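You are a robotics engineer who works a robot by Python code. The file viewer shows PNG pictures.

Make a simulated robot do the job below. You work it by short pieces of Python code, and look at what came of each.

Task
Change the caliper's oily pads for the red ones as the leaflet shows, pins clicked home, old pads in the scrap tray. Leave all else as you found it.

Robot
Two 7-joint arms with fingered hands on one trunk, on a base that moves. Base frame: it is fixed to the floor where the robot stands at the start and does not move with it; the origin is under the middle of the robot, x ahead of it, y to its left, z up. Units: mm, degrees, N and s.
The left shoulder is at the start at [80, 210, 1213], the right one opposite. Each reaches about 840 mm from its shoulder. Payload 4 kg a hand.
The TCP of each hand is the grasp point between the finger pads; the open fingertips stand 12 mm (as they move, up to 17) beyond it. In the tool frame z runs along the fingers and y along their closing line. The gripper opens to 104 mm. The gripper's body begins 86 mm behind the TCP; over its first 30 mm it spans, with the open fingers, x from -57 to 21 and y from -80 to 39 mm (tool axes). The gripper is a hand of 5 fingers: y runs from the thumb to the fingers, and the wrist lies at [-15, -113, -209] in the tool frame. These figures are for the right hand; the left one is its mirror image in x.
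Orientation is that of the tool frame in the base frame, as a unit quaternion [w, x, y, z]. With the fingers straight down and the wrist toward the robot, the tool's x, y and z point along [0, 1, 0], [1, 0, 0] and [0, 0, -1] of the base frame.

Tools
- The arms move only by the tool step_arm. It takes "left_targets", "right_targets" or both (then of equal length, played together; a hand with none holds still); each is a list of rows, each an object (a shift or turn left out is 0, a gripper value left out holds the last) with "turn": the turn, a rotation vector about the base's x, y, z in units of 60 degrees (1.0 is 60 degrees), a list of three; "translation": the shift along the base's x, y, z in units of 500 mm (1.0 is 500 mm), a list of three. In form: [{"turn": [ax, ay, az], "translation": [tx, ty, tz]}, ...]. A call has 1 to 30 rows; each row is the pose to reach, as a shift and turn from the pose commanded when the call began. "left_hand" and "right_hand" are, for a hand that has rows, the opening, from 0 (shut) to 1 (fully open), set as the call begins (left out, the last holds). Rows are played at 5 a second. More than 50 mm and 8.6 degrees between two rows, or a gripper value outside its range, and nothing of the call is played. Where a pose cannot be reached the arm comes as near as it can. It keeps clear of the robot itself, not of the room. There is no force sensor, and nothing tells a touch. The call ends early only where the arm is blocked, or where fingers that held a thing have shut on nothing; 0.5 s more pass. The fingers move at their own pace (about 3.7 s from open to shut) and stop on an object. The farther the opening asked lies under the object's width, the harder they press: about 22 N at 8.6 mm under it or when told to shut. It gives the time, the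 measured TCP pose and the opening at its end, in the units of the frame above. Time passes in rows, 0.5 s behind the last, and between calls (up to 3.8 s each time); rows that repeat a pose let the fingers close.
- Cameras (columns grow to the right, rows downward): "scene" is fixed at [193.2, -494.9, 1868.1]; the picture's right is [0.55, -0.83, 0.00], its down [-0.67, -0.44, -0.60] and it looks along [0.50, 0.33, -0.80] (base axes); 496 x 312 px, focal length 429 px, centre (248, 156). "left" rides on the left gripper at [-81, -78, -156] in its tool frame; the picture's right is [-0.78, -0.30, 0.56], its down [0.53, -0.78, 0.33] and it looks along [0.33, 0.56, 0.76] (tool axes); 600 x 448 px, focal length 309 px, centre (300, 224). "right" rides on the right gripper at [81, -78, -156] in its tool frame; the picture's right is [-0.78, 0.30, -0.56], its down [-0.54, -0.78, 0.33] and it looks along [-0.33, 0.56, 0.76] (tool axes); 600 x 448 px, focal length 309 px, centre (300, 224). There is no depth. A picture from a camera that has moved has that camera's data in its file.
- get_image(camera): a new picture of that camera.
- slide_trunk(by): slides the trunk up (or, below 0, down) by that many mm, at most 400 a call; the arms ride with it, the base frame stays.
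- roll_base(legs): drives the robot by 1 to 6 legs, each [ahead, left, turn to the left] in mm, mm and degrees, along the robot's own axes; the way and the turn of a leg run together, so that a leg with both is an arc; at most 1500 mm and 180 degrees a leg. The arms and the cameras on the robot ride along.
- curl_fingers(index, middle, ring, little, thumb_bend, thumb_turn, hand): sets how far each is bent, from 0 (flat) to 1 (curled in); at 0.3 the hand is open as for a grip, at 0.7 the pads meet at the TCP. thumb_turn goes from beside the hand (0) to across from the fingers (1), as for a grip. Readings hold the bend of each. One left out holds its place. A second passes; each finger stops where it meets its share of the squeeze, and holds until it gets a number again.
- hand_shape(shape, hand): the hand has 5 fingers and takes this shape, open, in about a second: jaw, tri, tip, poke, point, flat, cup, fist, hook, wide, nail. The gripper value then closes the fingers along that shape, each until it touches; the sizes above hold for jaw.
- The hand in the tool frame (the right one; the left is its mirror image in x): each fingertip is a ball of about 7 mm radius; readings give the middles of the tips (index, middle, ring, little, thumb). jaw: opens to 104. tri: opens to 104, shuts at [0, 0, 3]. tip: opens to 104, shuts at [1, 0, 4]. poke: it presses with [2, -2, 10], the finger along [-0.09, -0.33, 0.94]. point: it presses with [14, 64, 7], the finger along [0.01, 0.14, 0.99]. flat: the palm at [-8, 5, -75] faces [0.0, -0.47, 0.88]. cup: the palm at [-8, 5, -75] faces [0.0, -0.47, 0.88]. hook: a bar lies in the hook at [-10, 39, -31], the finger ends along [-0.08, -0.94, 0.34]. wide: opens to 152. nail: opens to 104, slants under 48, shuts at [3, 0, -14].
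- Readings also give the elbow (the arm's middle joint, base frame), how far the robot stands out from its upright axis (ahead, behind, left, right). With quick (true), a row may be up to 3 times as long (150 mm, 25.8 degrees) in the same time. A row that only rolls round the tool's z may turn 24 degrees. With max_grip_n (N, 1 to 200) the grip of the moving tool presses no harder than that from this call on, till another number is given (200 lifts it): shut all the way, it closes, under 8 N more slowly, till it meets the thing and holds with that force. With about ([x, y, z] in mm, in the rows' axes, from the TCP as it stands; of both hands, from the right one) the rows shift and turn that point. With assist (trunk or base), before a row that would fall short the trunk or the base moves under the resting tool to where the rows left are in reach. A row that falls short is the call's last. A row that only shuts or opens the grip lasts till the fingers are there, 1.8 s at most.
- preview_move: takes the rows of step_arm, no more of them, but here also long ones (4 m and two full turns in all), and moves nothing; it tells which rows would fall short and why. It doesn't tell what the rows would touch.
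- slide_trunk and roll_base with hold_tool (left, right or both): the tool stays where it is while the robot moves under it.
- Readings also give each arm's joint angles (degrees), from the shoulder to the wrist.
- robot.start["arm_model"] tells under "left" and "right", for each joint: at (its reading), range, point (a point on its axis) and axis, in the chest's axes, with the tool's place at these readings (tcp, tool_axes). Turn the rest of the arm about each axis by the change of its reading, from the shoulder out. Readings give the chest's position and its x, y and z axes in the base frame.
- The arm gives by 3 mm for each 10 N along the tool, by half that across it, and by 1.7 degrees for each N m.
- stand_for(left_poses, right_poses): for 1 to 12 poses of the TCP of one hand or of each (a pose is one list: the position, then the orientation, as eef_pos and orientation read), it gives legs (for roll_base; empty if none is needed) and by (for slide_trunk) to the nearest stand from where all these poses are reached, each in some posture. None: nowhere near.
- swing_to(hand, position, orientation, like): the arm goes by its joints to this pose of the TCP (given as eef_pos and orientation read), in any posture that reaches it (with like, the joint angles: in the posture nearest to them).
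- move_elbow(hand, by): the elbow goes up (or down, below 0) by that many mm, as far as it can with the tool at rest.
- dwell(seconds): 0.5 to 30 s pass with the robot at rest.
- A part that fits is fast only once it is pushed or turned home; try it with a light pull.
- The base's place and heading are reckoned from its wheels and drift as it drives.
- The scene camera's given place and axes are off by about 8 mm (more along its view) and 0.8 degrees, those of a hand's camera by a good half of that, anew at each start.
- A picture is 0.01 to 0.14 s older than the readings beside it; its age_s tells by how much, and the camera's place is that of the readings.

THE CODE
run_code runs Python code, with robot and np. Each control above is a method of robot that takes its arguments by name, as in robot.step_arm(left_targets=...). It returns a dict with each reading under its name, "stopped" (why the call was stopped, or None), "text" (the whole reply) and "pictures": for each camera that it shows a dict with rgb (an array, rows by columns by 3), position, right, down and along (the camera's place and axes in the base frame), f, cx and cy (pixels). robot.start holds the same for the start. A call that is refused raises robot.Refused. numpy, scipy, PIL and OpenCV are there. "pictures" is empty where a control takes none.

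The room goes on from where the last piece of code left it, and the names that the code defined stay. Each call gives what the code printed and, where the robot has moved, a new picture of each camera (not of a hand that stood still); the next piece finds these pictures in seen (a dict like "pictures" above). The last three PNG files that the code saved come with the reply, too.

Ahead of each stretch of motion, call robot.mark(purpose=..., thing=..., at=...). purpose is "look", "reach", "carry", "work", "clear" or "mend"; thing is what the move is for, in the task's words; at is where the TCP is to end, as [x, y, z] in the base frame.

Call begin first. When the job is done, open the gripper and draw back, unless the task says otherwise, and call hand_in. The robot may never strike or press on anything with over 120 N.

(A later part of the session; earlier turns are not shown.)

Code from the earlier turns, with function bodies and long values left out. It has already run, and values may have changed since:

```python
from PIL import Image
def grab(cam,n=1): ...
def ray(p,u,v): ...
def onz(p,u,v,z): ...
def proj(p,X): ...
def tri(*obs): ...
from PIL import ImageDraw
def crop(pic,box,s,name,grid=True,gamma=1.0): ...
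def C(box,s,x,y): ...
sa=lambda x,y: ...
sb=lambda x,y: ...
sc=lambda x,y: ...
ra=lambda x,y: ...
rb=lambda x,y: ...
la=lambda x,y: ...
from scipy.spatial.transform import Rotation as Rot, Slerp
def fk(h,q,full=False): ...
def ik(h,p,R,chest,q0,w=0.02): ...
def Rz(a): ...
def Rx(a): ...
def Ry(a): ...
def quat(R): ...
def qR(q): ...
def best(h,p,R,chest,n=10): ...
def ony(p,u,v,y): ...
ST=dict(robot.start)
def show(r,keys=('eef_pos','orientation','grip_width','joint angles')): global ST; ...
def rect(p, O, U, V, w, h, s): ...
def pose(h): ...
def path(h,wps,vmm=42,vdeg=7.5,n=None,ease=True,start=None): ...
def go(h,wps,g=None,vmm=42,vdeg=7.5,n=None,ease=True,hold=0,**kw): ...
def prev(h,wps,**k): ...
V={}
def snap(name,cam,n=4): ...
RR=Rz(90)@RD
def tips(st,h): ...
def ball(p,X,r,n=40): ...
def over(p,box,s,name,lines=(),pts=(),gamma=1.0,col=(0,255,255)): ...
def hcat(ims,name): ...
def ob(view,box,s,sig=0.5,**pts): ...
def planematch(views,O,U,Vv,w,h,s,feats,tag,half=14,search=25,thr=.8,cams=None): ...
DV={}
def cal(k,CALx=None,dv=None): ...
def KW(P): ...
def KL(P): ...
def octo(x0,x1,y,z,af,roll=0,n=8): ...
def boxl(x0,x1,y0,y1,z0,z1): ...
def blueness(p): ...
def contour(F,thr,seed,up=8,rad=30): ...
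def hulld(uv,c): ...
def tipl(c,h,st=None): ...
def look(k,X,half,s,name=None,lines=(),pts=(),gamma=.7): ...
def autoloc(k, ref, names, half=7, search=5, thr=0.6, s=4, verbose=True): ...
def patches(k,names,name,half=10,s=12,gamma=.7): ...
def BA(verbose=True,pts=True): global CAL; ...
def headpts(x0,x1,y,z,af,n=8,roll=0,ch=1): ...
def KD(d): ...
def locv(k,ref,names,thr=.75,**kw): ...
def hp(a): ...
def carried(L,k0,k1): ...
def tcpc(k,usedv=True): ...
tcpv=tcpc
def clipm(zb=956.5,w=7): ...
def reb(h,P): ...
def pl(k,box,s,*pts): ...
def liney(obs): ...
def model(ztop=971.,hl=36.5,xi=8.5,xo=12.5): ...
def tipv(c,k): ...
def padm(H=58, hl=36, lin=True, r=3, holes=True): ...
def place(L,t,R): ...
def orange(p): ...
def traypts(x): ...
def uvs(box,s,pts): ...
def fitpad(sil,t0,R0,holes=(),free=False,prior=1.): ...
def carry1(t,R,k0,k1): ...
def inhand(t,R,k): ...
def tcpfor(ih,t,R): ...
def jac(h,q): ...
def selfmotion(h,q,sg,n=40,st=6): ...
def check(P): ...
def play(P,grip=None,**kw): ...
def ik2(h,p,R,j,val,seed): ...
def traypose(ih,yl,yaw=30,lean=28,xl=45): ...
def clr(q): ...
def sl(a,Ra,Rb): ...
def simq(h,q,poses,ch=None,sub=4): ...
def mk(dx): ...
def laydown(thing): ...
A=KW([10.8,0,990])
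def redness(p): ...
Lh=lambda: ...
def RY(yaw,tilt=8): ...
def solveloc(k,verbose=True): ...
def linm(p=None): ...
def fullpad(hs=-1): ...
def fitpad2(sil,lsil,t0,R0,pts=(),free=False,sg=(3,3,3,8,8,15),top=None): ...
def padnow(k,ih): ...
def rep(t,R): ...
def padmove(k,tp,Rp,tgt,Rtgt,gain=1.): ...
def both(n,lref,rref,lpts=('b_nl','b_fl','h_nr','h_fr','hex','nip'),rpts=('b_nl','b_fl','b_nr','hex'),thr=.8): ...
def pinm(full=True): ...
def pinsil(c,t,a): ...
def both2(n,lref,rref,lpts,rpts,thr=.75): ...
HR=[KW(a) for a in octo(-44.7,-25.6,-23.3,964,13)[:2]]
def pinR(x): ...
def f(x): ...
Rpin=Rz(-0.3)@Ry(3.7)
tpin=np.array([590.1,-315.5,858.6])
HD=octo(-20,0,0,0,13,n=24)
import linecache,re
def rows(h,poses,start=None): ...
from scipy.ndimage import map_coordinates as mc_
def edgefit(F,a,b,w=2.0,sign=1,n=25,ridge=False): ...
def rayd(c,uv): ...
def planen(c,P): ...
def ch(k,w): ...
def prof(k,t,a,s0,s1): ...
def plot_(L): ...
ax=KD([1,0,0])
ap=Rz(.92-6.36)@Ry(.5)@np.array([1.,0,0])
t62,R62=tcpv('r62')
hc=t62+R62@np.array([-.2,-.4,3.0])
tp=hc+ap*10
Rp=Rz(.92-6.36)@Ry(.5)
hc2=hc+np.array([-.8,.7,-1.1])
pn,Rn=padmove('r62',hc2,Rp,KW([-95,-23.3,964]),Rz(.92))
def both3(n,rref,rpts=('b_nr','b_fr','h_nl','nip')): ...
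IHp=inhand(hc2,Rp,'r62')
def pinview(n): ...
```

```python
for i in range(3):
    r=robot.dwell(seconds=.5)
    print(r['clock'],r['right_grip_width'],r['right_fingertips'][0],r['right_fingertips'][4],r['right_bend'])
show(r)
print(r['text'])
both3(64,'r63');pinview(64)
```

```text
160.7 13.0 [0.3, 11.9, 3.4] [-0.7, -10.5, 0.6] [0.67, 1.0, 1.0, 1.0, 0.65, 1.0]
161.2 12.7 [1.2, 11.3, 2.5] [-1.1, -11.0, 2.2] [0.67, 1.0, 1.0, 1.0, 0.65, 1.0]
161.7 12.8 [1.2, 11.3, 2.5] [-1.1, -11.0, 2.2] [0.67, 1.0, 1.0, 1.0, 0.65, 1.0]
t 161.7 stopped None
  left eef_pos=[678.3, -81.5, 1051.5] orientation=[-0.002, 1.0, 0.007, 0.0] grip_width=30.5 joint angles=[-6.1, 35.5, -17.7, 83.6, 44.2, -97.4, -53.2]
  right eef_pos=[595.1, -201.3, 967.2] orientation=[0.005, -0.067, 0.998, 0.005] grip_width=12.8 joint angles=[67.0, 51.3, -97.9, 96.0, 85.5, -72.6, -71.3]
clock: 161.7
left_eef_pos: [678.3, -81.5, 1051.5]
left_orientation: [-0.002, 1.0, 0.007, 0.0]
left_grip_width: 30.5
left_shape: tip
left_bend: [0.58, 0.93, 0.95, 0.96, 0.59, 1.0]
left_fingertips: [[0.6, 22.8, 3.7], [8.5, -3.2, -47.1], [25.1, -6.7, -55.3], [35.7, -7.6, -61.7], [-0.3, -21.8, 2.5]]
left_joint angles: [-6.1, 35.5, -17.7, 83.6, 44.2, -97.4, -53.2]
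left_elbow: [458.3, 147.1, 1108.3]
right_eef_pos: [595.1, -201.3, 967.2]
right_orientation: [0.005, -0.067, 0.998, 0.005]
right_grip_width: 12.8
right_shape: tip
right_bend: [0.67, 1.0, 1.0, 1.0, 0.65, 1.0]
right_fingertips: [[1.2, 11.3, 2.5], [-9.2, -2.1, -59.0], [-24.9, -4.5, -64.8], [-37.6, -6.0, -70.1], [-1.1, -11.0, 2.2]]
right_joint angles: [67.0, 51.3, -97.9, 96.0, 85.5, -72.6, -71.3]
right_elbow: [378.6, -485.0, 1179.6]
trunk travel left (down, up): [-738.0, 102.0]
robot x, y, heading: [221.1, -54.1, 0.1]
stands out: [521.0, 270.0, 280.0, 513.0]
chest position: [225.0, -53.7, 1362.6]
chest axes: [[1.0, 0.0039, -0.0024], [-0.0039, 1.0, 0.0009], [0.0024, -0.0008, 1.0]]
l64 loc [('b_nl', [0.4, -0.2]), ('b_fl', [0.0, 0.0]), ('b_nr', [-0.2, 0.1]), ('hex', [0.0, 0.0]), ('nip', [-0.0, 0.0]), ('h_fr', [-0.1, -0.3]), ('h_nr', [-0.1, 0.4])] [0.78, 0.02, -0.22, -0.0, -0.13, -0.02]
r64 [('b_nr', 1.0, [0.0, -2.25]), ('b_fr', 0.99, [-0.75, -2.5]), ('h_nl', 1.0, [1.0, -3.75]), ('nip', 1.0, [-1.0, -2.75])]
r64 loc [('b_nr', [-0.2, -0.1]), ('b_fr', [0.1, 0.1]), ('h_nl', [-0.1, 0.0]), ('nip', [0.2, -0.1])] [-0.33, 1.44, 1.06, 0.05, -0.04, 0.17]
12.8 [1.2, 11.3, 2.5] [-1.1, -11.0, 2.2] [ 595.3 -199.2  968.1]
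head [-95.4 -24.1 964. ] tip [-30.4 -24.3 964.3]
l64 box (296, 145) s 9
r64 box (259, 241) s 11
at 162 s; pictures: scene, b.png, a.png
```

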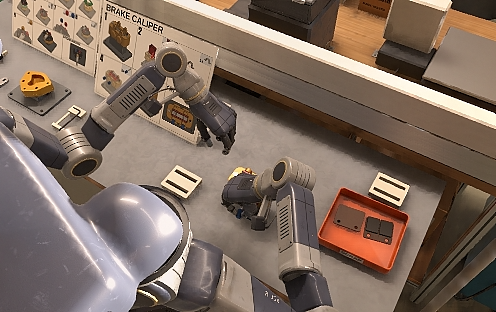

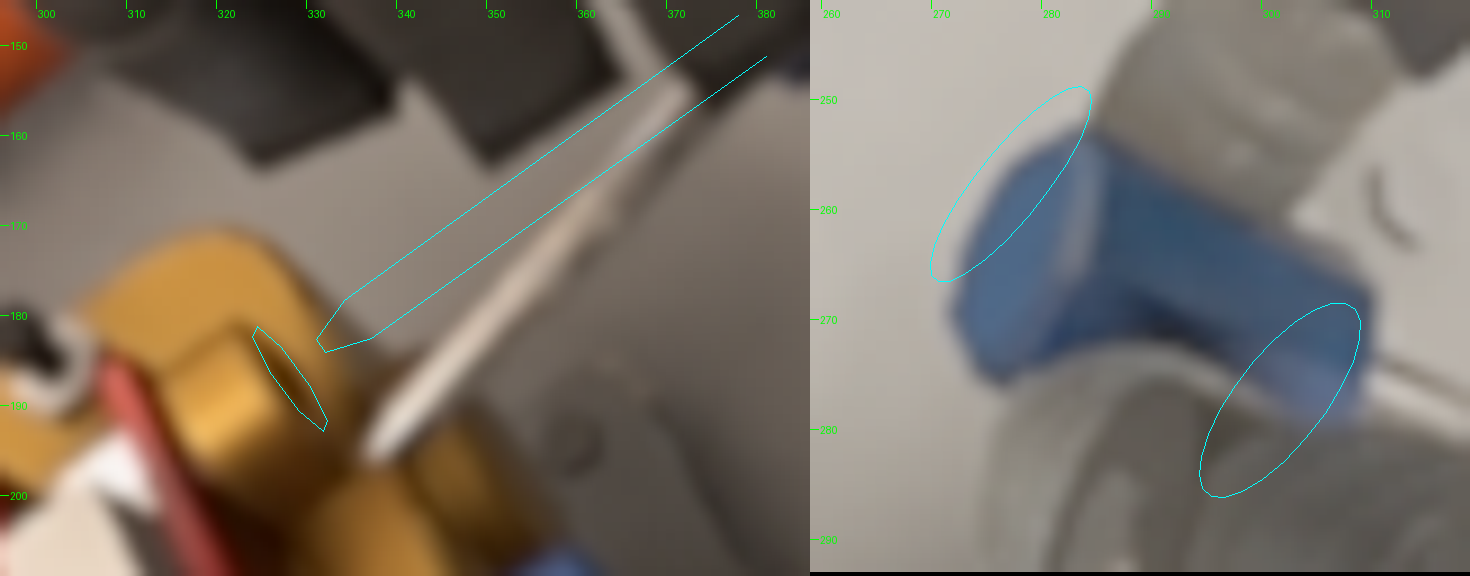

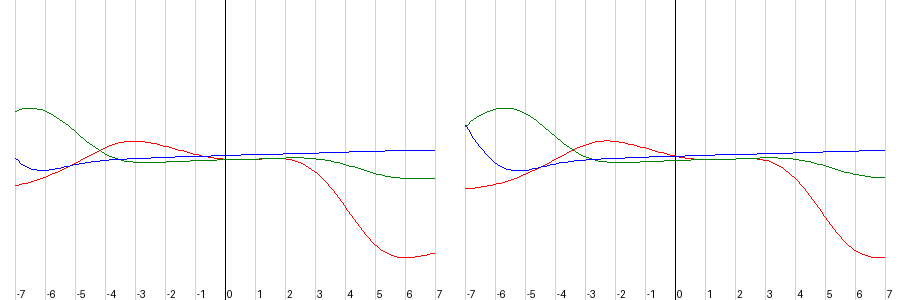

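```python
def measure_left(l,t_,a_,segs=((24,30),(31,37),(38,44),(44,49))):
    c=cal(l);d=t_-c['position'];n=np.cross(a_,d);n/=np.linalg.norm(n);n*=np.sign(n[2]);out=[]
    for s in segs:
        o,v=prof(l,t_,a_,*s);g=np.clip(v-(v.max()-15),0,None);pk=(g@o)/g.sum()
        gr=np.gradient(v);m=(o<pk)&(o>pk-4);g=np.clip(gr-.6*gr[m].max(),0,None)*m
        out.append((np.mean(s),pk,(g@o)/g.sum()))
    return np.array(out),n
print(measure_left('l5',KW([-65.4,-23.3,964]),ax,((14,20),(20,26),(28,34)))[0])
print(measure_left('l6',KW([-89.4,-23.3,964]),ax)[0])
h_=KW([-94.8,-23.3,964.5]);R_=Rz(.92+12)@Ry(2);a_=R_[:,0];t_=h_+10*a_
print(measure_left('l64',t_,a_))
for k,a,b,w,sg in (('r64',(288,255.3),(307,267),(-1,0,1),1),('r64',(288,266.5),(294,270),(0,1,1),-1),('r64',(299,271.5),(307,275.5),(1,0,0),1),('r64',(311,274.5),(318,278.3),(1,1,1),1)):
    e=edgefit(ch(k,w),a,b,sign=sg,w=2.2);n=planen(cal(k),e);print('     ',k,round(np.degrees(n@a_),1),np.round(n,2).tolist())
hcat([look('l64',KW([-42,-23.3,964]),(45,32),9,lines=pinsil(cal('l64'),t_,a_)+HR[1:],gamma=.9),look('r64',h_+a_*3,(32,26),11,lines=place(HD,t_,R_)+pinsil(cal('r64'),t_,a_),gamma=.5)],'b.png')
look('r64',h_+a_*3,(36,26),16,'a.png',gamma=.6)
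```

```text
[[17.   1.3 -0.4]
 [23.   1.2 -0.6]
 [31.   1.  -0.8]]
[[27.   1.3 -0.5]
 [34.   1.2 -0.6]
 [41.   1.  -0.8]
 [46.5  0.8 -1. ]]
(array([[27. ,  2.2,  0.2],
       [34. ,  1.7, -0.2],
       [41. ,  1.4, -0.4],
       [46.5,  1.1, -0.6]]), array([ 0.2, -0.8,  0.6]))
  ang 29.8 rms 0.20 [297.77, 260.71]
      r64 0.6 [-0.17, 0.86, 0.49]
  ang 28.2 rms 0.04 [291.0, 268.24]
      r64 -0.0 [-0.18, 0.87, 0.45]
  ang 20.4 rms 0.22 [303.13, 273.25]
      r64 -6.8 [-0.31, 0.87, 0.39]
  ang 24.4 rms 0.02 [314.47, 276.46]
      r64 -3.5 [-0.25, 0.87, 0.43]
l64 box (296, 145) s 9
r64 box (263, 243) s 11
r64 box (259, 243) s 16
at 162 s; pictures: b.png, a.png
```

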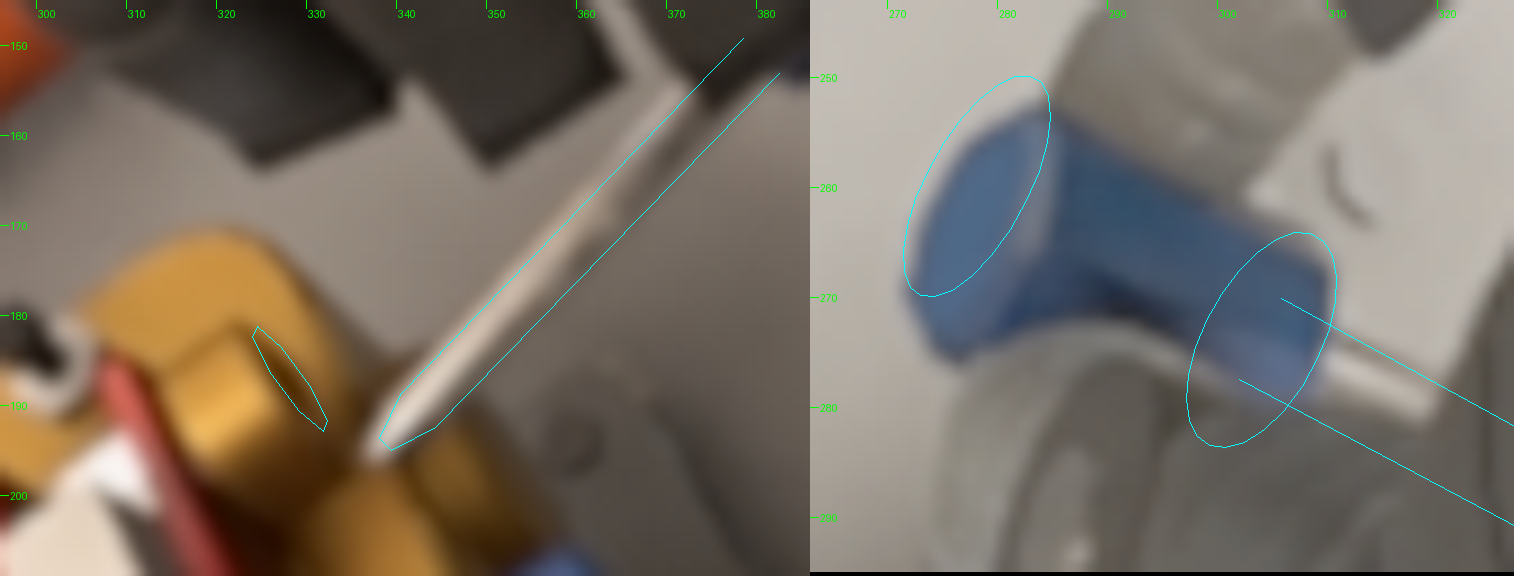

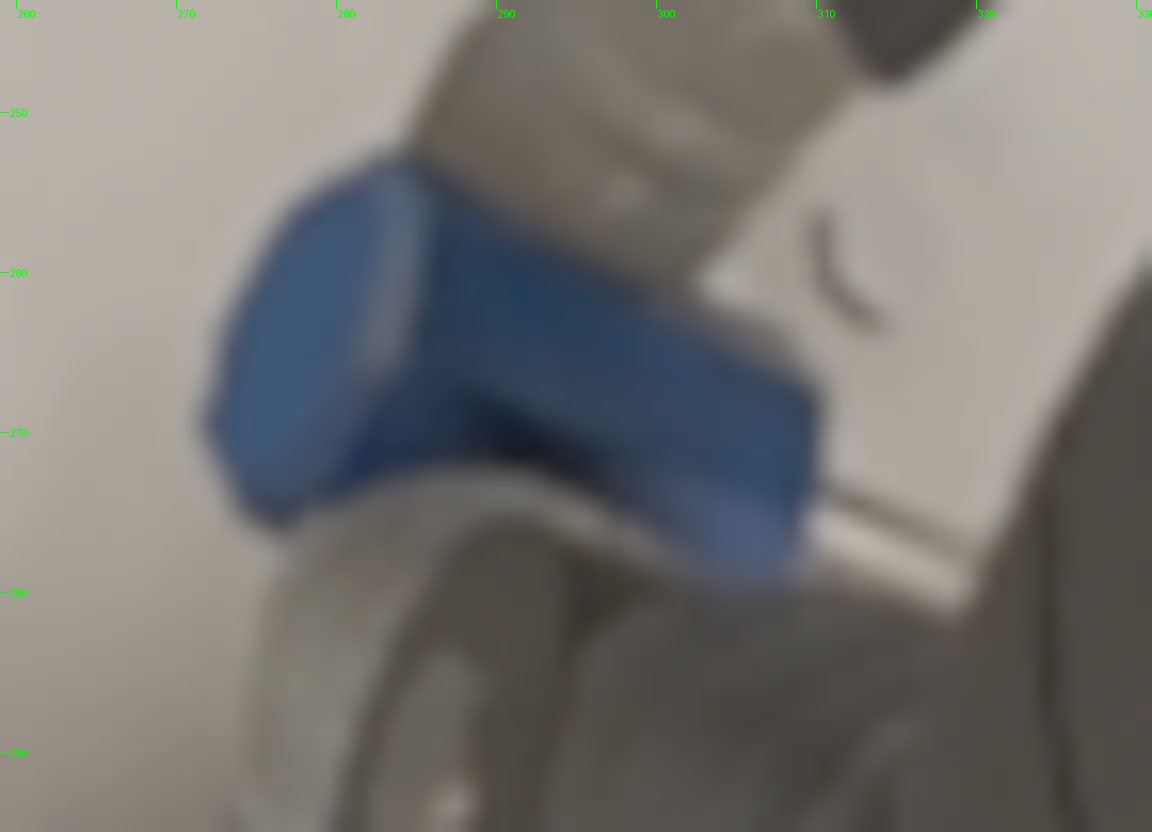

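```python
for k,a,b,w,sg in (('r55',(283,258),(302,270),(-1,0,1),1),('r55',(281,268.8),(299,279),(1,0,0),1),('r55',(306,279.5),(316,285.5),(1,1,1),1),('r55',(306,279.5),(313,283.7),(1,1,1),1)):
    e=edgefit(ch(k,w),a,b,sign=sg,w=2.2);n=planen(cal(k),e);print('     ',k,round(np.degrees(n@Rpin[:,0]),1),round(n@(tpin+6*Rpin[:,0]-cal(k)['position']),2))
for k,a,b,w,sg in (('r58',(287,256),(307,266.5),(-1,0,1),1),('r58',(292,269),(306,276),(1,0,0),1),('r58',(310,275.5),(318,280),(1,1,1),1),('r60',(287,256),(307,266),(-1,0,1),1),('r60',(311,274.7),(318,278.3),(1,1,1),1),('r64',(311,274.5),(318,278.3),(1,1,1),1),('r64',(312,273.2),(318,276.3),(1,1,1),-1)):
    e=edgefit(ch(k,w),a,b,sign=sg,w=2.0);n=planen(cal(k),e);print('     ',k,round(np.degrees(n@a_),1),round(n@(t_+6*a_-cal(k)['position']),2))
def hexm(roll,af=13,L=20,ch_=.9):
    t=np.radians(np.arange(7)*60+roll);out=[]
    for x,a in ((-L,af-2*ch_),(-L+ch_,af),(-ch_,af),(0,af-2*ch_)):
        r=a/2/np.cos(np.pi/6);out.append(np.c_[np.full(7,x),r*np.cos(t),r*np.sin(t)])
    return out+[np.array([out[1][i],out[2][i]]) for i in range(6)]
hcat([look('r55',tpin-Rpin[:,0]*7,(32,26),11,lines=place(hexm(0),tpin,Rpin)+pinsil(cal('r55'),tpin,Rpin[:,0]),gamma=.5),look('r64',h_+a_*3,(32,26),11,lines=place(hexm(15),t_,R_)+pinsil(cal('r64'),t_,a_),gamma=.5)],'b.png')
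look('r64',KW([-36,23.3,964]),(40,36),12,'a.png',gamma=.6)
look('l64',KW([-36,23.3,964]),(30,26),14,'c.png',gamma=.8)
```

```text
ang 33.5 rms 0.29 [292.93, 263.32]
      r55 1.0 -6.39
  ang 31.7 rms 0.07 [290.77, 272.54]
      r55 -0.1 -1.19
  ang 32.9 rms 0.02 [310.69, 283.02]
      r55 0.9 -2.2
  ang 33.0 rms 0.01 [309.22, 282.07]
      r55 1.0 -2.2
  ang 29.4 rms 0.25 [297.16, 260.95]
      r58 9.4 152.45
  ang 27.3 rms 0.17 [299.1, 272.3]
      r58 8.2 155.6
  ang 27.7 rms 0.03 [314.01, 277.73]
      r58 8.4 154.77
  ang 26.9 rms 0.13 [297.16, 260.69]
      r60 7.3 145.6
  ang 26.0 rms 0.02 [314.28, 276.93]
      r60 7.1 148.83
  ang 24.4 rms 0.02 [314.47, 276.46]
      r64 -3.5 -1.54
  ang 22.2 rms 0.03 [315.07, 274.61]
      r64 -5.5 -2.69
r55 box (258, 248) s 11
r64 box (263, 243) s 11
r64 box (333, 228) s 12
l64 box (326, 191) s 14
at 162 s; pictures: b.png, a.png, c.png
```

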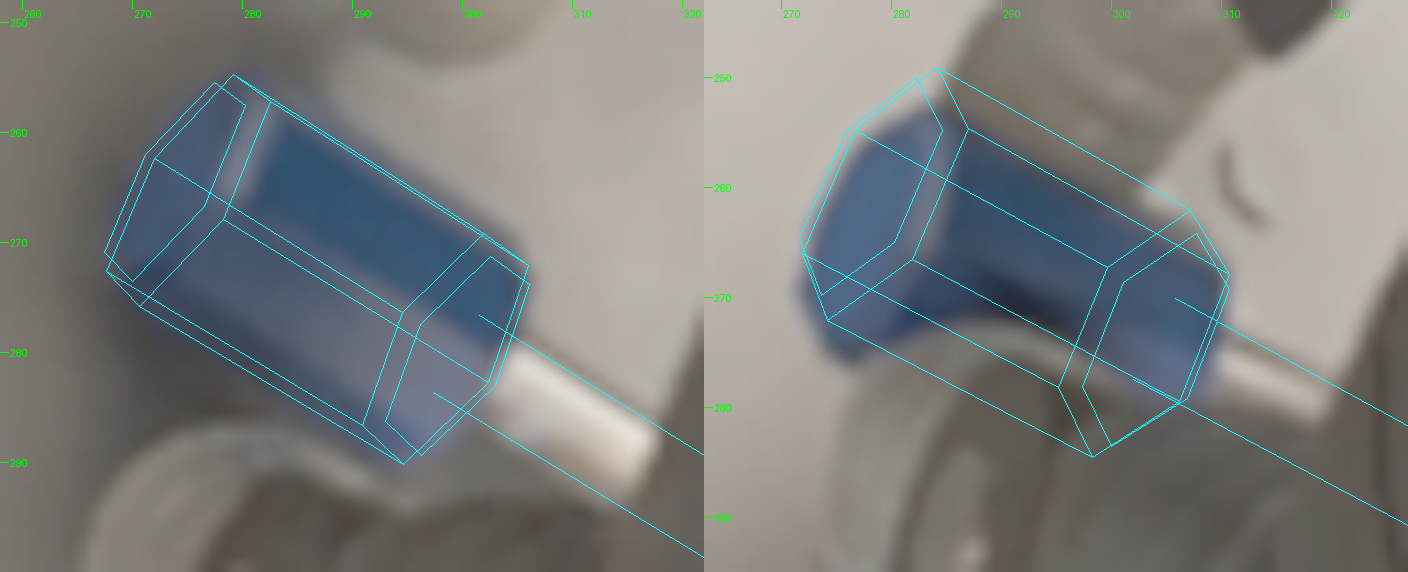

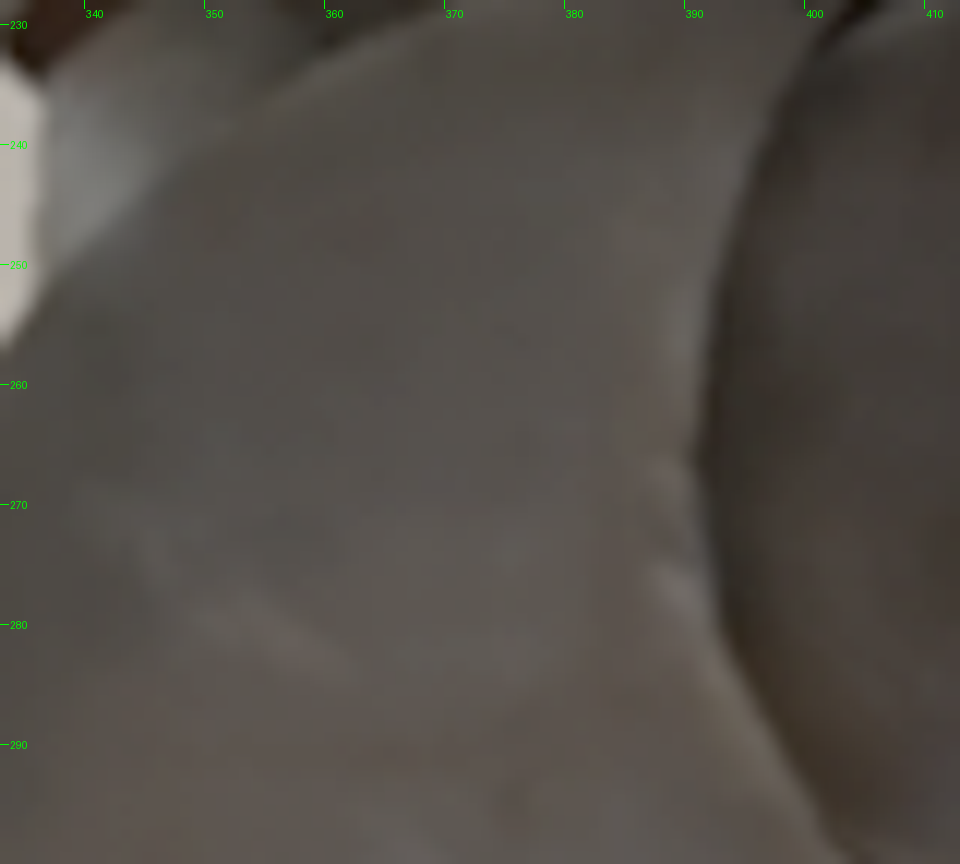

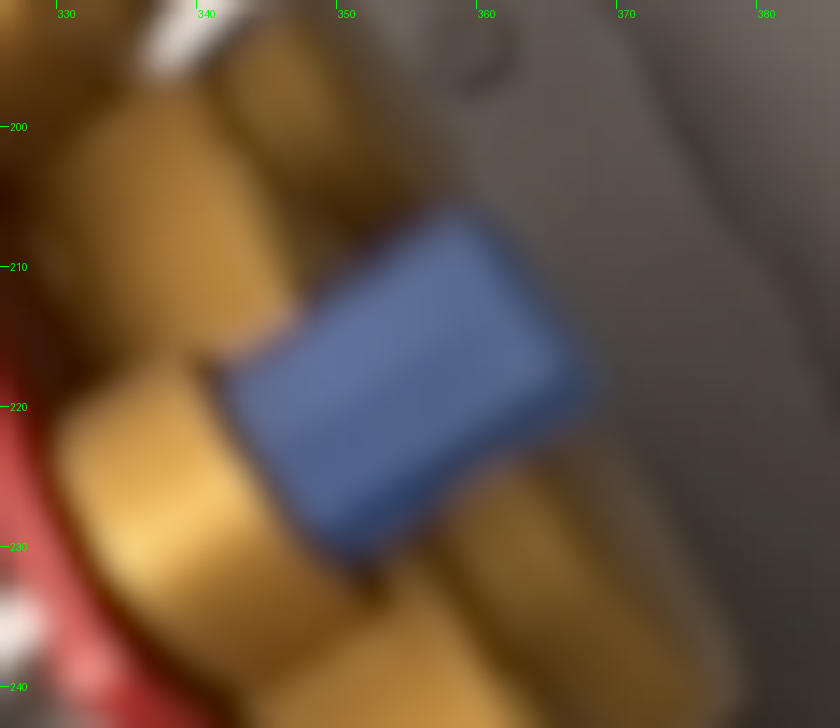

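```python
h64=KW([-94.5,-24.8,964.2]);R64=Rz(.92+14.35)
hcat([look('l64',KW([-42,-23.3,964]),(45,32),9,lines=pinsil(cal('l64'),h64+10*R64[:,0],R64[:,0])+HR[1:],gamma=.9),look('r64',h_+a_*3,(32,26),11,lines=place(hexm(10,13.5),h64+10*R64[:,0],R64)+pinsil(cal('r64'),h64+10*R64[:,0],R64[:,0]),gamma=.5)],'c.png')
IHp=inhand(h64,R64,'r64')
pn,Rn=padmove('r64',h64,R64,KW([-94.5,-23.6,963.7]),Rz(.92))
print(pn,np.degrees(Rot.from_matrix(Rn@RR.T).as_rotvec()))
robot.mark(purpose='carry',thing='right pin',at=pn.tolist())
r=go('right',[(pn,Rn)],n=4)
both3(65,'r62');pinview(65)
```

```text
l64 box (296, 145) s 9
r64 box (263, 243) s 11
[ 595.1 -199.   967.3] [ 0.1 -0.6 -6.8]
t 163.0 stopped None
  left eef_pos=[678.2, -81.6, 1051.5] orientation=[-0.002, 1.0, 0.007, 0.0] grip_width=30.5 joint angles=[-6.1, 35.5, -17.7, 83.6, 44.2, -97.4, -53.2]
  right eef_pos=[594.3, -199.4, 966.8] orientation=[0.007, 0.058, 0.998, 0.002] grip_width=13.1 joint angles=[74.4, 48.1, -101.3, 101.9, 77.2, -66.7, -57.8]
    right meas-cmd [-0.8 -0.4 -0.5] [0.14, -0.19, 0.15]
l65 loc [('b_nl', [0.3, -0.2]), ('b_fl', [-0.1, 0.0]), ('b_nr', [-0.1, 0.0]), ('hex', [0.2, -0.2]), ('nip', [-0.2, 0.2]), ('h_fr', [0.1, -0.1]), ('h_nr', [-0.3, 0.4])] [0.69, 0.08, -0.16, -0.01, -0.12, 0.0]
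r65 [('b_nr', 0.99, [1.25, -0.25]), ('b_fr', 0.99, [1.25, -0.5]), ('h_nl', 1.0, [2.0, 0.5]), ('nip', 0.97, [1.25, 0.25])]
r65 loc [('b_nr', [-0.1, -0.2]), ('b_fr', [0.1, -0.3]), ('h_nl', [-0.3, -0.0]), ('nip', [0.0, 0.4])] [-0.35, -0.36, -0.2, 0.04, 0.1, 0.14]
13.1 [1.8, 10.2, 3.4] [2.0, -12.4, 2.4] [ 595.3 -197.8  968.2]
head [-94.6 -23.5 964.2] tip [-29.6 -23.6 964.3]
l65 box (296, 145) s 9
r65 box (260, 243) s 11
at 163 s; pictures: scene, right, c.png, b.png, a.png
```

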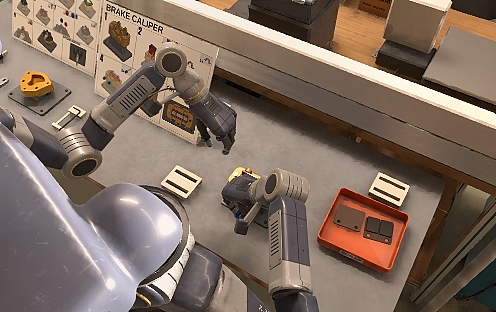

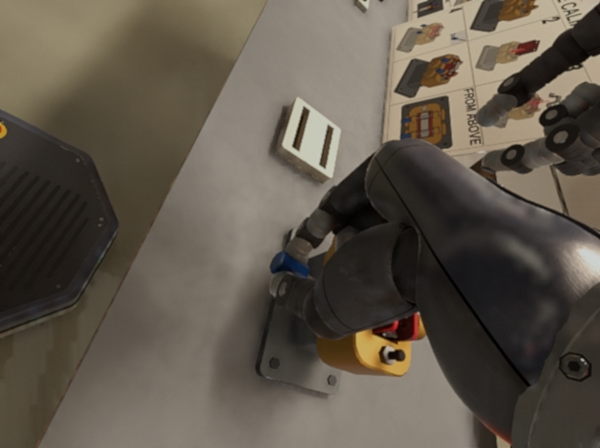

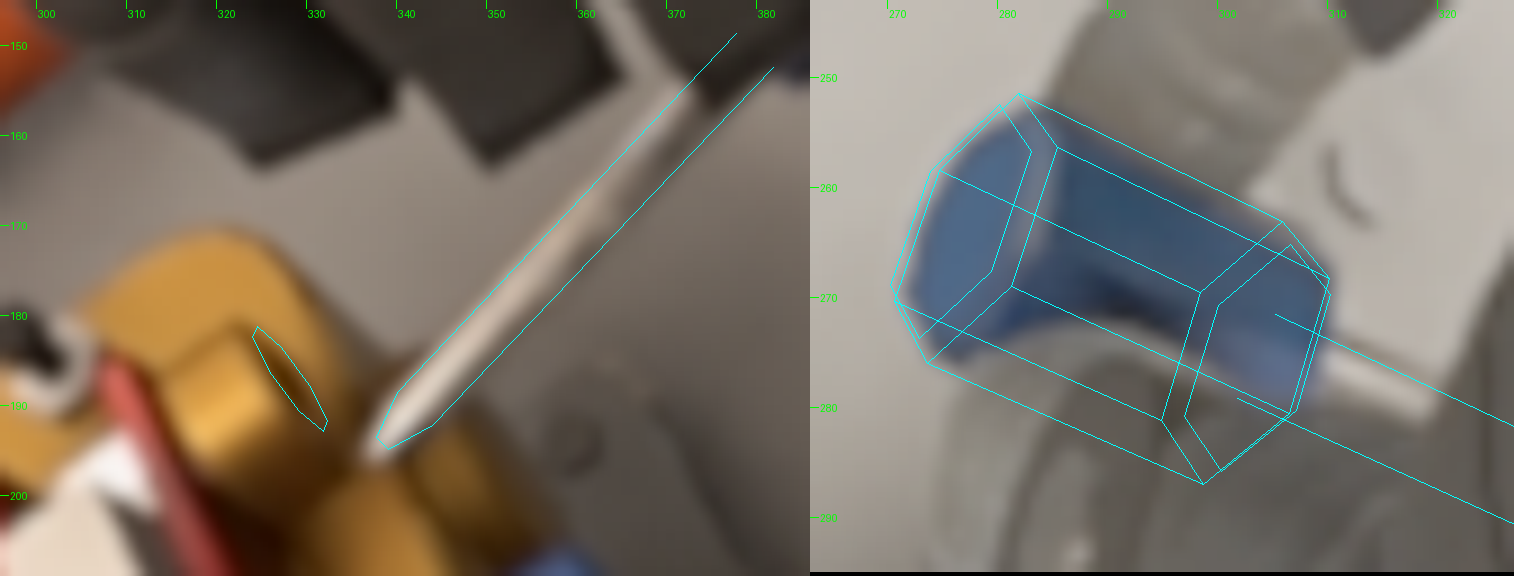

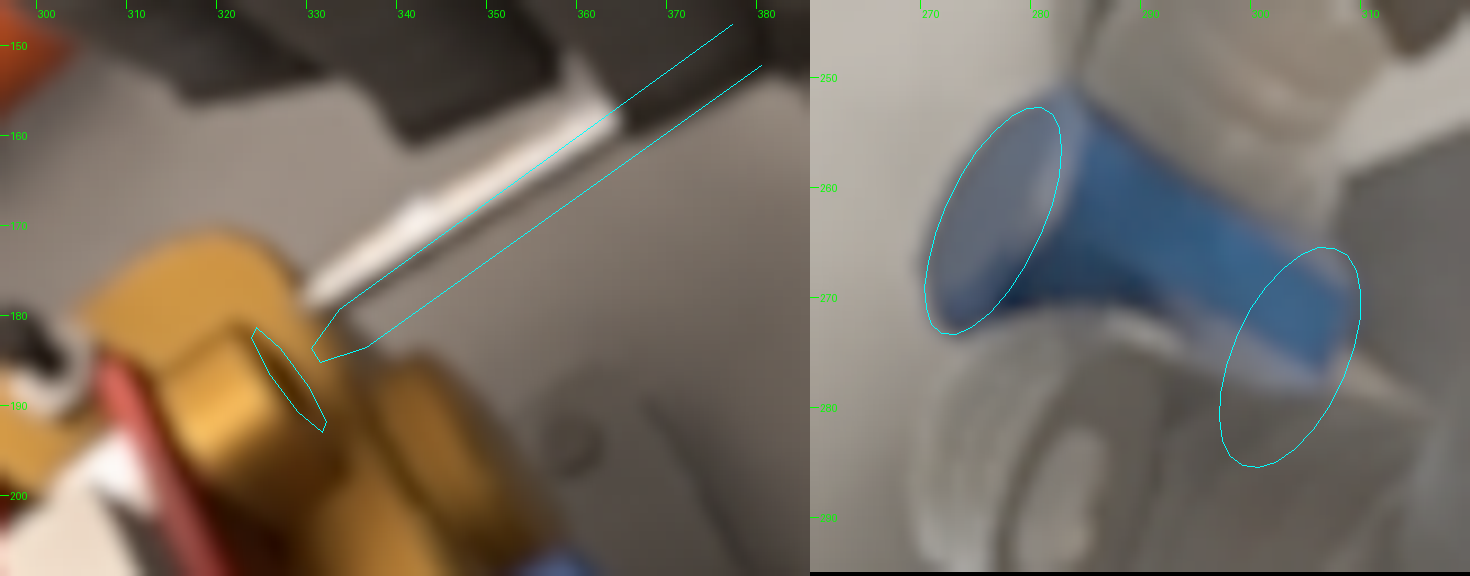

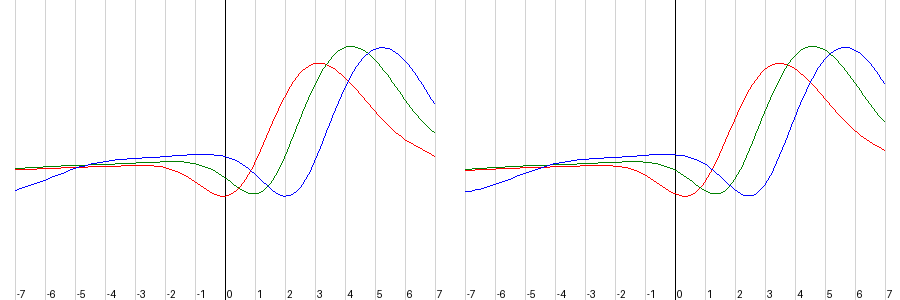

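```python
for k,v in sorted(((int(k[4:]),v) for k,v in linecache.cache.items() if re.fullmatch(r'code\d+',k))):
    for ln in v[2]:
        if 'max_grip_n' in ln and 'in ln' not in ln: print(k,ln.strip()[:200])
print([(k,V[k]['st']['right_grip_width'],round(V[k]['st']['right_fingertips'][0][1]-V[k]['st']['right_fingertips'][4][1],1)) for k in ['r%d'%i for i in range(3,66)] if k in V])
def quick_left(ref='l65',x0=-84.5):
    snap('lq','left',4);DV['lq']=DV[ref]
    for key in ('position','right','down','along'):V['lq'][key]=V[ref][key]
    c=cal('lq');t=KW([x0,-23.3,964]);d=t-c['position'];n=np.cross(ax,d);n/=np.linalg.norm(n);n*=np.sign(n[2])
    G=V['lq']['rgb'].astype(float)[...,2];o=np.arange(-16,16.01,.1);res=[]
    for s in (26,36,46):
        v=np.mean([mc_(G,(proj(c,t+ax*(s+e)+o[:,None]*n)-.5).T[::-1],order=3) for e in (-1,0,1)],0)
        g=np.clip(v-(v.max()-15),0,None);res.append(round(float((g@o)/g.sum())-1.1,1))
    return res
print(quick_left())
for i in range(4):
    r=robot.dwell(seconds=.5)
    print(r['clock'],r['right_grip_width'],r['right_fingertips'][0],r['right_fingertips'][4],quick_left())
show(r)
```

```text
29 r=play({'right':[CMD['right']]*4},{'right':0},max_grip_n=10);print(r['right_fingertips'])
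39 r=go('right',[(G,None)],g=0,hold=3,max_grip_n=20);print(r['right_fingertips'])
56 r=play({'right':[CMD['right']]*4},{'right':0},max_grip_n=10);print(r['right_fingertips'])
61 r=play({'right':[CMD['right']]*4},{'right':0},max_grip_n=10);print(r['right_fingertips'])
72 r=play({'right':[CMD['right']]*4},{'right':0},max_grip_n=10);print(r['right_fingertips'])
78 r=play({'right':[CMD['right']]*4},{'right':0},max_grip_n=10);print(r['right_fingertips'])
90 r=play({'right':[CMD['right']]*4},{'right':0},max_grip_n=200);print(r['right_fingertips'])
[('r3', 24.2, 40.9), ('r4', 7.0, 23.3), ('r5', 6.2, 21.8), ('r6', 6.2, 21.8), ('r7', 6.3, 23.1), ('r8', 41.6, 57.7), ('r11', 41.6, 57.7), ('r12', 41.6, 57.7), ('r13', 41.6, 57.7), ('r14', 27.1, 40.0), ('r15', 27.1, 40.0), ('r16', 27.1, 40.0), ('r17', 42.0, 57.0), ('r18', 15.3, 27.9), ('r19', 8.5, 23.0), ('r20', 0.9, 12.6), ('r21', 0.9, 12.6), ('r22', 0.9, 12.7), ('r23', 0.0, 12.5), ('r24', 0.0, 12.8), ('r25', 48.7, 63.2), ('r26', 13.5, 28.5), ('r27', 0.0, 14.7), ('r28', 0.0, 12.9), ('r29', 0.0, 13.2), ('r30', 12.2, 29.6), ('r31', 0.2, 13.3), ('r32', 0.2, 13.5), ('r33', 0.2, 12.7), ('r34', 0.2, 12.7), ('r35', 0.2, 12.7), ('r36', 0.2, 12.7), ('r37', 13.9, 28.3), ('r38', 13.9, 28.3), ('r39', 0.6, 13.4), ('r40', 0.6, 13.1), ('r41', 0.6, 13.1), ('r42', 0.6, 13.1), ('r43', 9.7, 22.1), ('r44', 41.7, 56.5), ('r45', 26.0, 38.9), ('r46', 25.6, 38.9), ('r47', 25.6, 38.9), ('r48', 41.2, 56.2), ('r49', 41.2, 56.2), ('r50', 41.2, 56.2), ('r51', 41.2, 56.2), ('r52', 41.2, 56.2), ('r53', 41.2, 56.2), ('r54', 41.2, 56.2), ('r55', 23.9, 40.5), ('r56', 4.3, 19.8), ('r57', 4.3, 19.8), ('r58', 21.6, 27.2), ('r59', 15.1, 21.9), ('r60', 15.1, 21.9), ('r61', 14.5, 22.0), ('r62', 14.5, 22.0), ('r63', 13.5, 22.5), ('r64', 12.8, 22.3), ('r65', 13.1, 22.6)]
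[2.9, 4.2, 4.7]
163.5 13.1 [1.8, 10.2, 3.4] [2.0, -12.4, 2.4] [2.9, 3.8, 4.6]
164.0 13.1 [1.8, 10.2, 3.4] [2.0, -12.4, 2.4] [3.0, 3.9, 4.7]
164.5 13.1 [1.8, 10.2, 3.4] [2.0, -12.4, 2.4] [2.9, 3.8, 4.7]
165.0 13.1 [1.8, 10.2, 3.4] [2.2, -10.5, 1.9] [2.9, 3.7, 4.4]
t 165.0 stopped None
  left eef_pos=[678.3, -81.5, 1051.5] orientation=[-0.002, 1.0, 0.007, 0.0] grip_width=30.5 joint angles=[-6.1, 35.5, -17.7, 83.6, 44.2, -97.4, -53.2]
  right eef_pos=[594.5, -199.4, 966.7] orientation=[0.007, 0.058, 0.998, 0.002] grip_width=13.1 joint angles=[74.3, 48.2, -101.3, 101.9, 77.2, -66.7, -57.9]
at 165 s; pictures: scene
```

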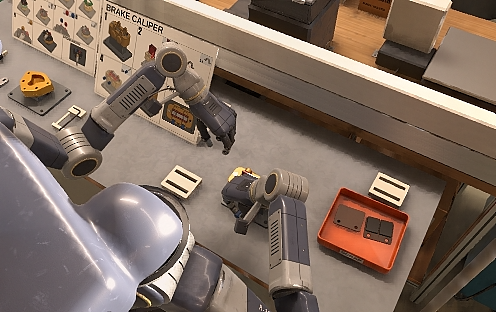

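```python
both3(66,'r65')
h_=KW([-95,-23.5,964.2]);R_=Rz(.92-6)@Ry(0);a_=R_[:,0];t_=h_+10*a_
print(measure_left('l66',t_,a_))
for k,a,b,w,sg in (('r66',(287,254.5),(305,266.5),(-1,0,1),1),('r66',(283,264),(290,268.5),(0,1,1),-1),('r66',(295,271),(305,277),(1,0,0),1),('r66',(309,274),(314,277.5),(1,0,-1),1)):
    e=edgefit(ch(k,w),a,b,sign=sg,w=2.2);n=planen(cal(k),e);print('     ',k,round(np.degrees(n@a_),1),round(n@(t_+6*a_-cal(k)['position']),2),np.round(n,2).tolist())
def pv(n,h_,R_,roll=10):
    a_=R_[:,0];t_=h_+10*a_;l,r_='l%d'%n,'r%d'%n
    hcat([look(l,KW([-42,-23.3,964]),(45,32),9,lines=pinsil(cal(l),t_,a_)+HR[1:],gamma=.9),look(r_,h_+a_*3,(32,26),11,lines=place(hexm(roll,13.5),t_,R_)+pinsil(cal(r_),t_,a_),gamma=.5)],'b.png')
pv(66,h_,R_)
look('r66',h_+a_*3,(36,26),16,'a.png',gamma=.6)
```

```text
l66 loc [('b_nl', [0.4, -0.2]), ('b_fl', [0.0, 0.0]), ('b_nr', [-0.2, 0.1]), ('hex', [0.0, 0.0]), ('nip', [-0.0, 0.0]), ('h_fr', [-0.1, -0.3]), ('h_nr', [-0.1, 0.4])] [0.78, 0.02, -0.22, -0.0, -0.13, -0.02]
r66 [('b_nr', 0.99, [1.25, -0.25]), ('b_fr', 0.99, [1.25, -0.5]), ('h_nl', 1.0, [1.75, 0.25]), ('nip', 1.0, [1.25, 0.25])]
r66 loc [('b_nr', [-0.1, -0.2]), ('b_fr', [0.1, -0.3]), ('h_nl', [-0.2, -0.0]), ('nip', [0.0, 0.4])] [-0.35, -0.34, -0.21, 0.05, 0.1, 0.11]
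13.1 [1.8, 10.2, 3.4] [2.2, -10.5, 1.9] [ 595.4 -197.8  968.2]
(array([[27. ,  0.7, -1.2],
       [34. ,  0.7, -1.2],
       [41. ,  0.6, -1.2],
       [46.5,  0.6, -1.2]]), array([-0.1, -0.8,  0.6]))
  ang 33.0 rms 0.08 [296.0, 260.5]
      r66 1.4 -6.02 [0.1, 0.86, 0.5]
  ang 27.2 rms 0.12 [286.74, 265.87]
      r66 -3.3 -1.83 [0.02, 0.9, 0.44]
  ang 30.6 rms 0.07 [300.31, 273.48]
      r66 -0.2 -1.06 [0.07, 0.88, 0.46]
code102:10: RuntimeWarning: invalid value encountered in divide
  g=np.clip(g-.6*g.max(),0,None);P.append(a+(b-a)*f+nn*(g@ss)/g.sum())
Traceback (most recent call last):
  File "code112", line 5, in <module>
    e=edgefit(ch(k,w),a,b,sign=sg,w=2.2);n=planen(cal(k),e);print('     ',k,round(np.degrees(n@a_),1),round(n@(t_+6*a_-cal(k)['position']),2),np.round(n,2).tolist())
  File "code102", line 11, in edgefit
    P=np.array(P);m=P.mean(0);u,s,vt=np.linalg.svd(P-m);dd=vt[0]*np.sign(vt[0]@d)
                                     ~~~~~~~~~~~~~^^^^^
numpy.linalg.LinAlgError: SVD did not converge
at 165 s; pictures: none, as the robot has not moved
```

```python
def pv(n,h_,R_,roll=10):
    a_=R_[:,0];t_=h_+10*a_;l,r_='l%d'%n,'r%d'%n
    hcat([look(l,KW([-42,-23.3,964]),(45,32),9,lines=pinsil(cal(l),t_,a_)+HR[1:],gamma=.9),look(r_,h_+a_*3,(32,26),11,lines=place(hexm(roll,13.5),t_,R_)+pinsil(cal(r_),t_,a_),gamma=.5)],'b.png')
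pv(66,h_,R_,0)
look('r66',h_+a_*3,(36,26),16,'a.png',gamma=.6)
print(KL(h_+65*a_))
hcat([look('r59',KW([-25.4,-23.3,964]),(32,26),11,gamma=.7,lines=[np.array([KW([-25.4,-23.3+r_*np.cos(t),964+r_*np.sin(t)]) for t in np.linspace(0,6.3,30)]) for r_ in (4,)]),look('r5',KW([-72.4,-23.3,964]),(32,26),11,lines=place(hexm(10,13.5),KW([-66.4,-23.3,964]),Rz(.92)),gamma=.5)],'c.png')
```

```text
l66 box (296, 145) s 9
r66 box (261, 245) s 11
r66 box (257, 245) s 16
[-30.4 -30.3 964.2]
r59 box (509, 98) s 11
r5 box (264, 246) s 11
at 165 s; pictures: b.png, a.png, c.png
```

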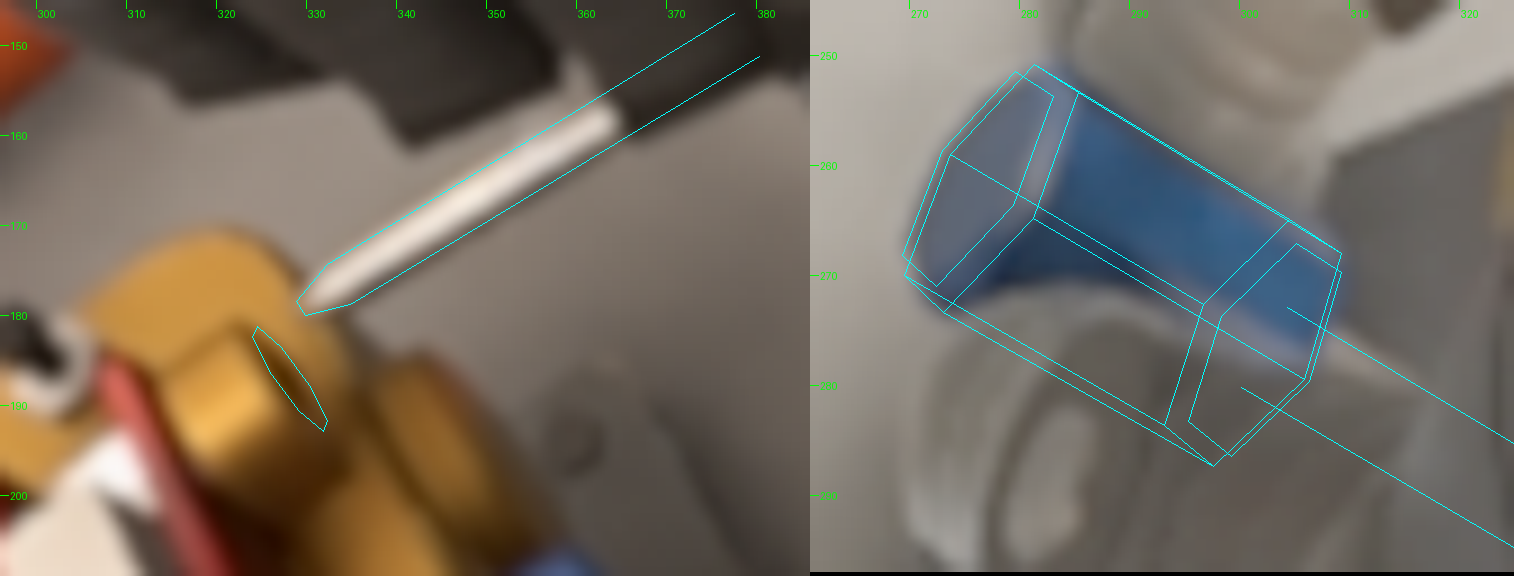

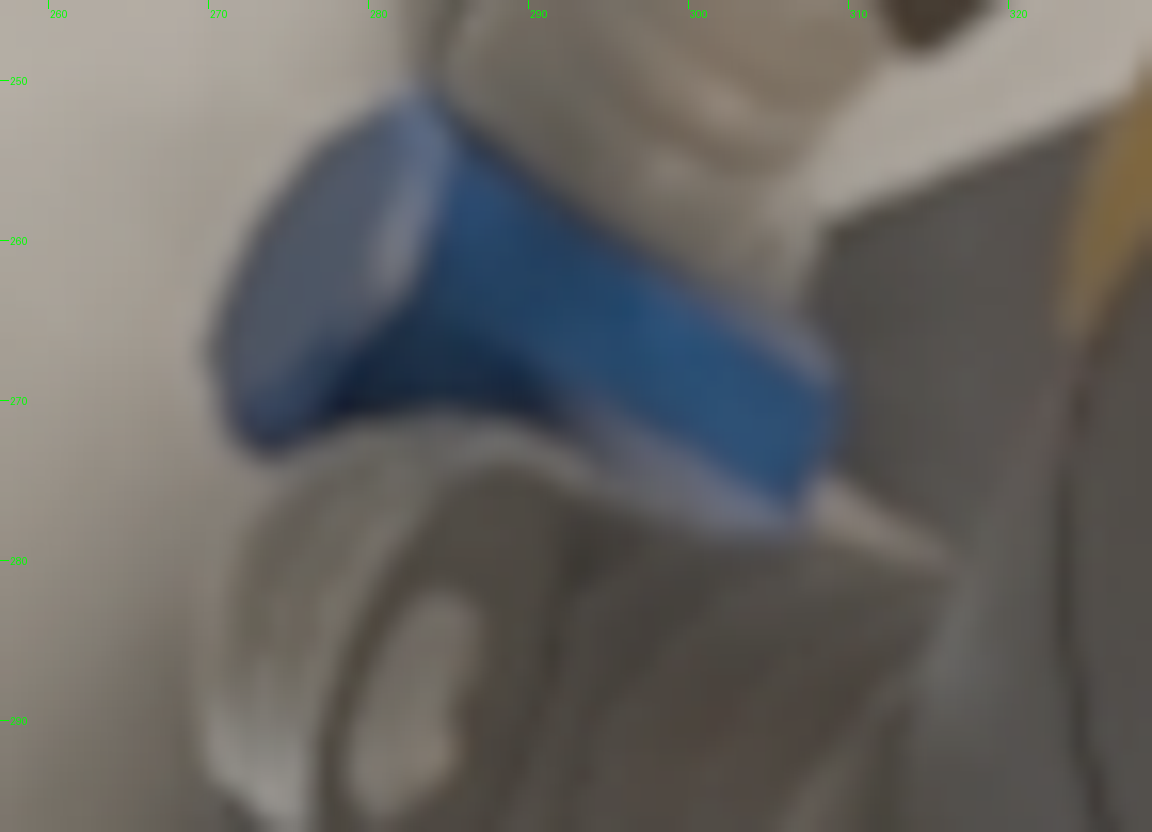

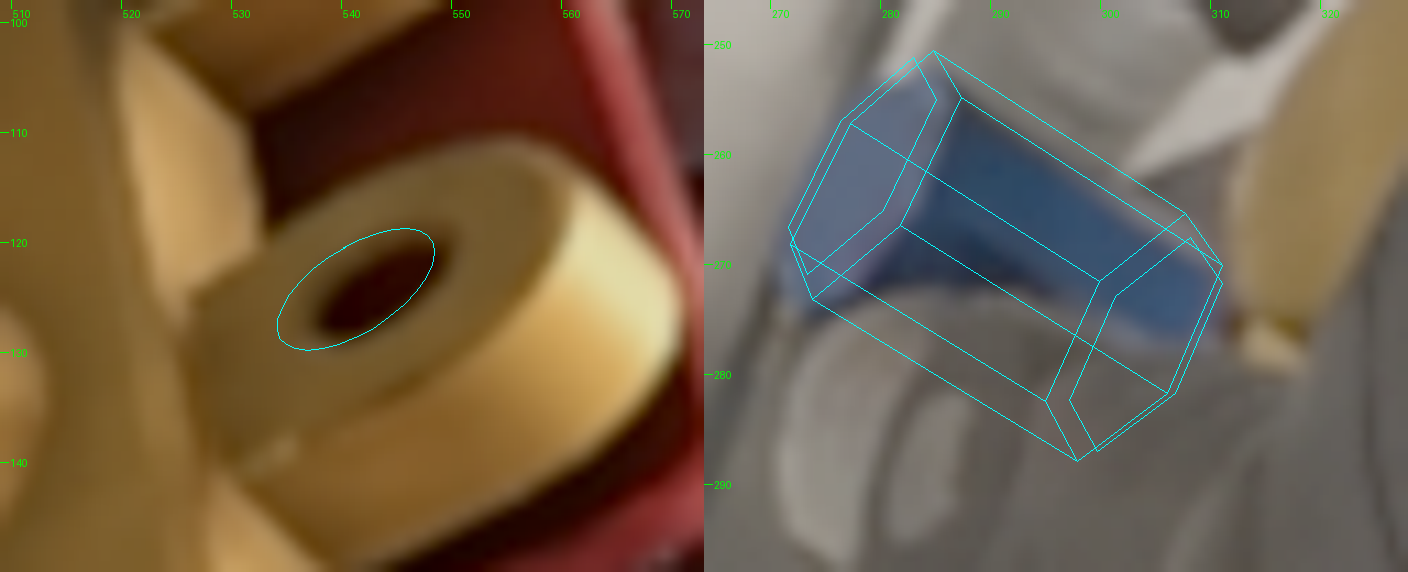

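```python
h66=KW([-95,-23.0,963.9]);R66=Rz(.92-6.35)@Ry(-.4)
IHp=inhand(h66,R66,'r66')
pn,Rn=padmove('r66',h66,R66,KW([-94.5,-23.5,963.8]),Rz(.92))
print(pn,np.degrees(Rot.from_matrix(Rn@RR.T).as_rotvec()))
robot.mark(purpose='work',thing='right pin',at=(pn+ax*59).tolist())
r=play({'right':[(pn,Rn),(pn+ax*2.5,Rn),(pn+ax*6,Rn),(pn+ax*9,Rn)]})
both3(67,'r62');pinview(67)
```

```text
[ 595.7 -199.4  967.2] [ 0.1 -0.2 -0.4]
t 166.2 stopped None
  left eef_pos=[676.8, -82.4, 1051.5] orientation=[-0.002, 1.0, 0.007, 0.0] grip_width=30.5 joint angles=[-6.1, 35.6, -17.7, 83.5, 44.2, -97.4, -53.3]
  right eef_pos=[601.6, -198.9, 967.9] orientation=[-0.001, 0.0, 1.0, 0.001] grip_width=12.7 joint angles=[68.6, 49.7, -97.9, 97.1, 81.9, -70.1, -64.2]
    right meas-cmd [-3.1  0.4  0.7] [0.02, 0.33, 0.45]
l67 loc [('b_nl', [0.3, -0.1]), ('b_fl', [0.2, -0.1]), ('b_nr', [-0.2, 0.1]), ('hex', [0.2, -0.2]), ('nip', [-0.2, 0.2]), ('h_fr', [0.0, -0.0]), ('h_nr', [-0.3, 0.2])] [0.19, -0.27, -0.78, -0.01, -0.0, 0.03]
r67 [('b_nr', 0.99, [1.5, 0.25]), ('b_fr', 0.99, [1.75, 0.25]), ('h_nl', 1.0, [0.75, 1.25]), ('nip', 0.99, [2.0, 1.0])]
r67 loc [('b_nr', [-0.0, -0.2]), ('b_fr', [0.1, -0.2]), ('h_nl', [-0.0, 0.1]), ('nip', [-0.1, 0.3])] [-0.27, -0.35, -0.96, 0.06, 0.12, -0.04]
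12.7 [1.8, 10.2, 3.4] [2.2, -10.5, 1.9] [ 600.9 -197.8  967.2]
head [-89.5 -23.1 962.9] tip [-24.5 -22.9 962.4]
l67 box (295, 146) s 9
r67 box (259, 242) s 11
at 166 s; pictures: scene, right, b.png, a.png
```

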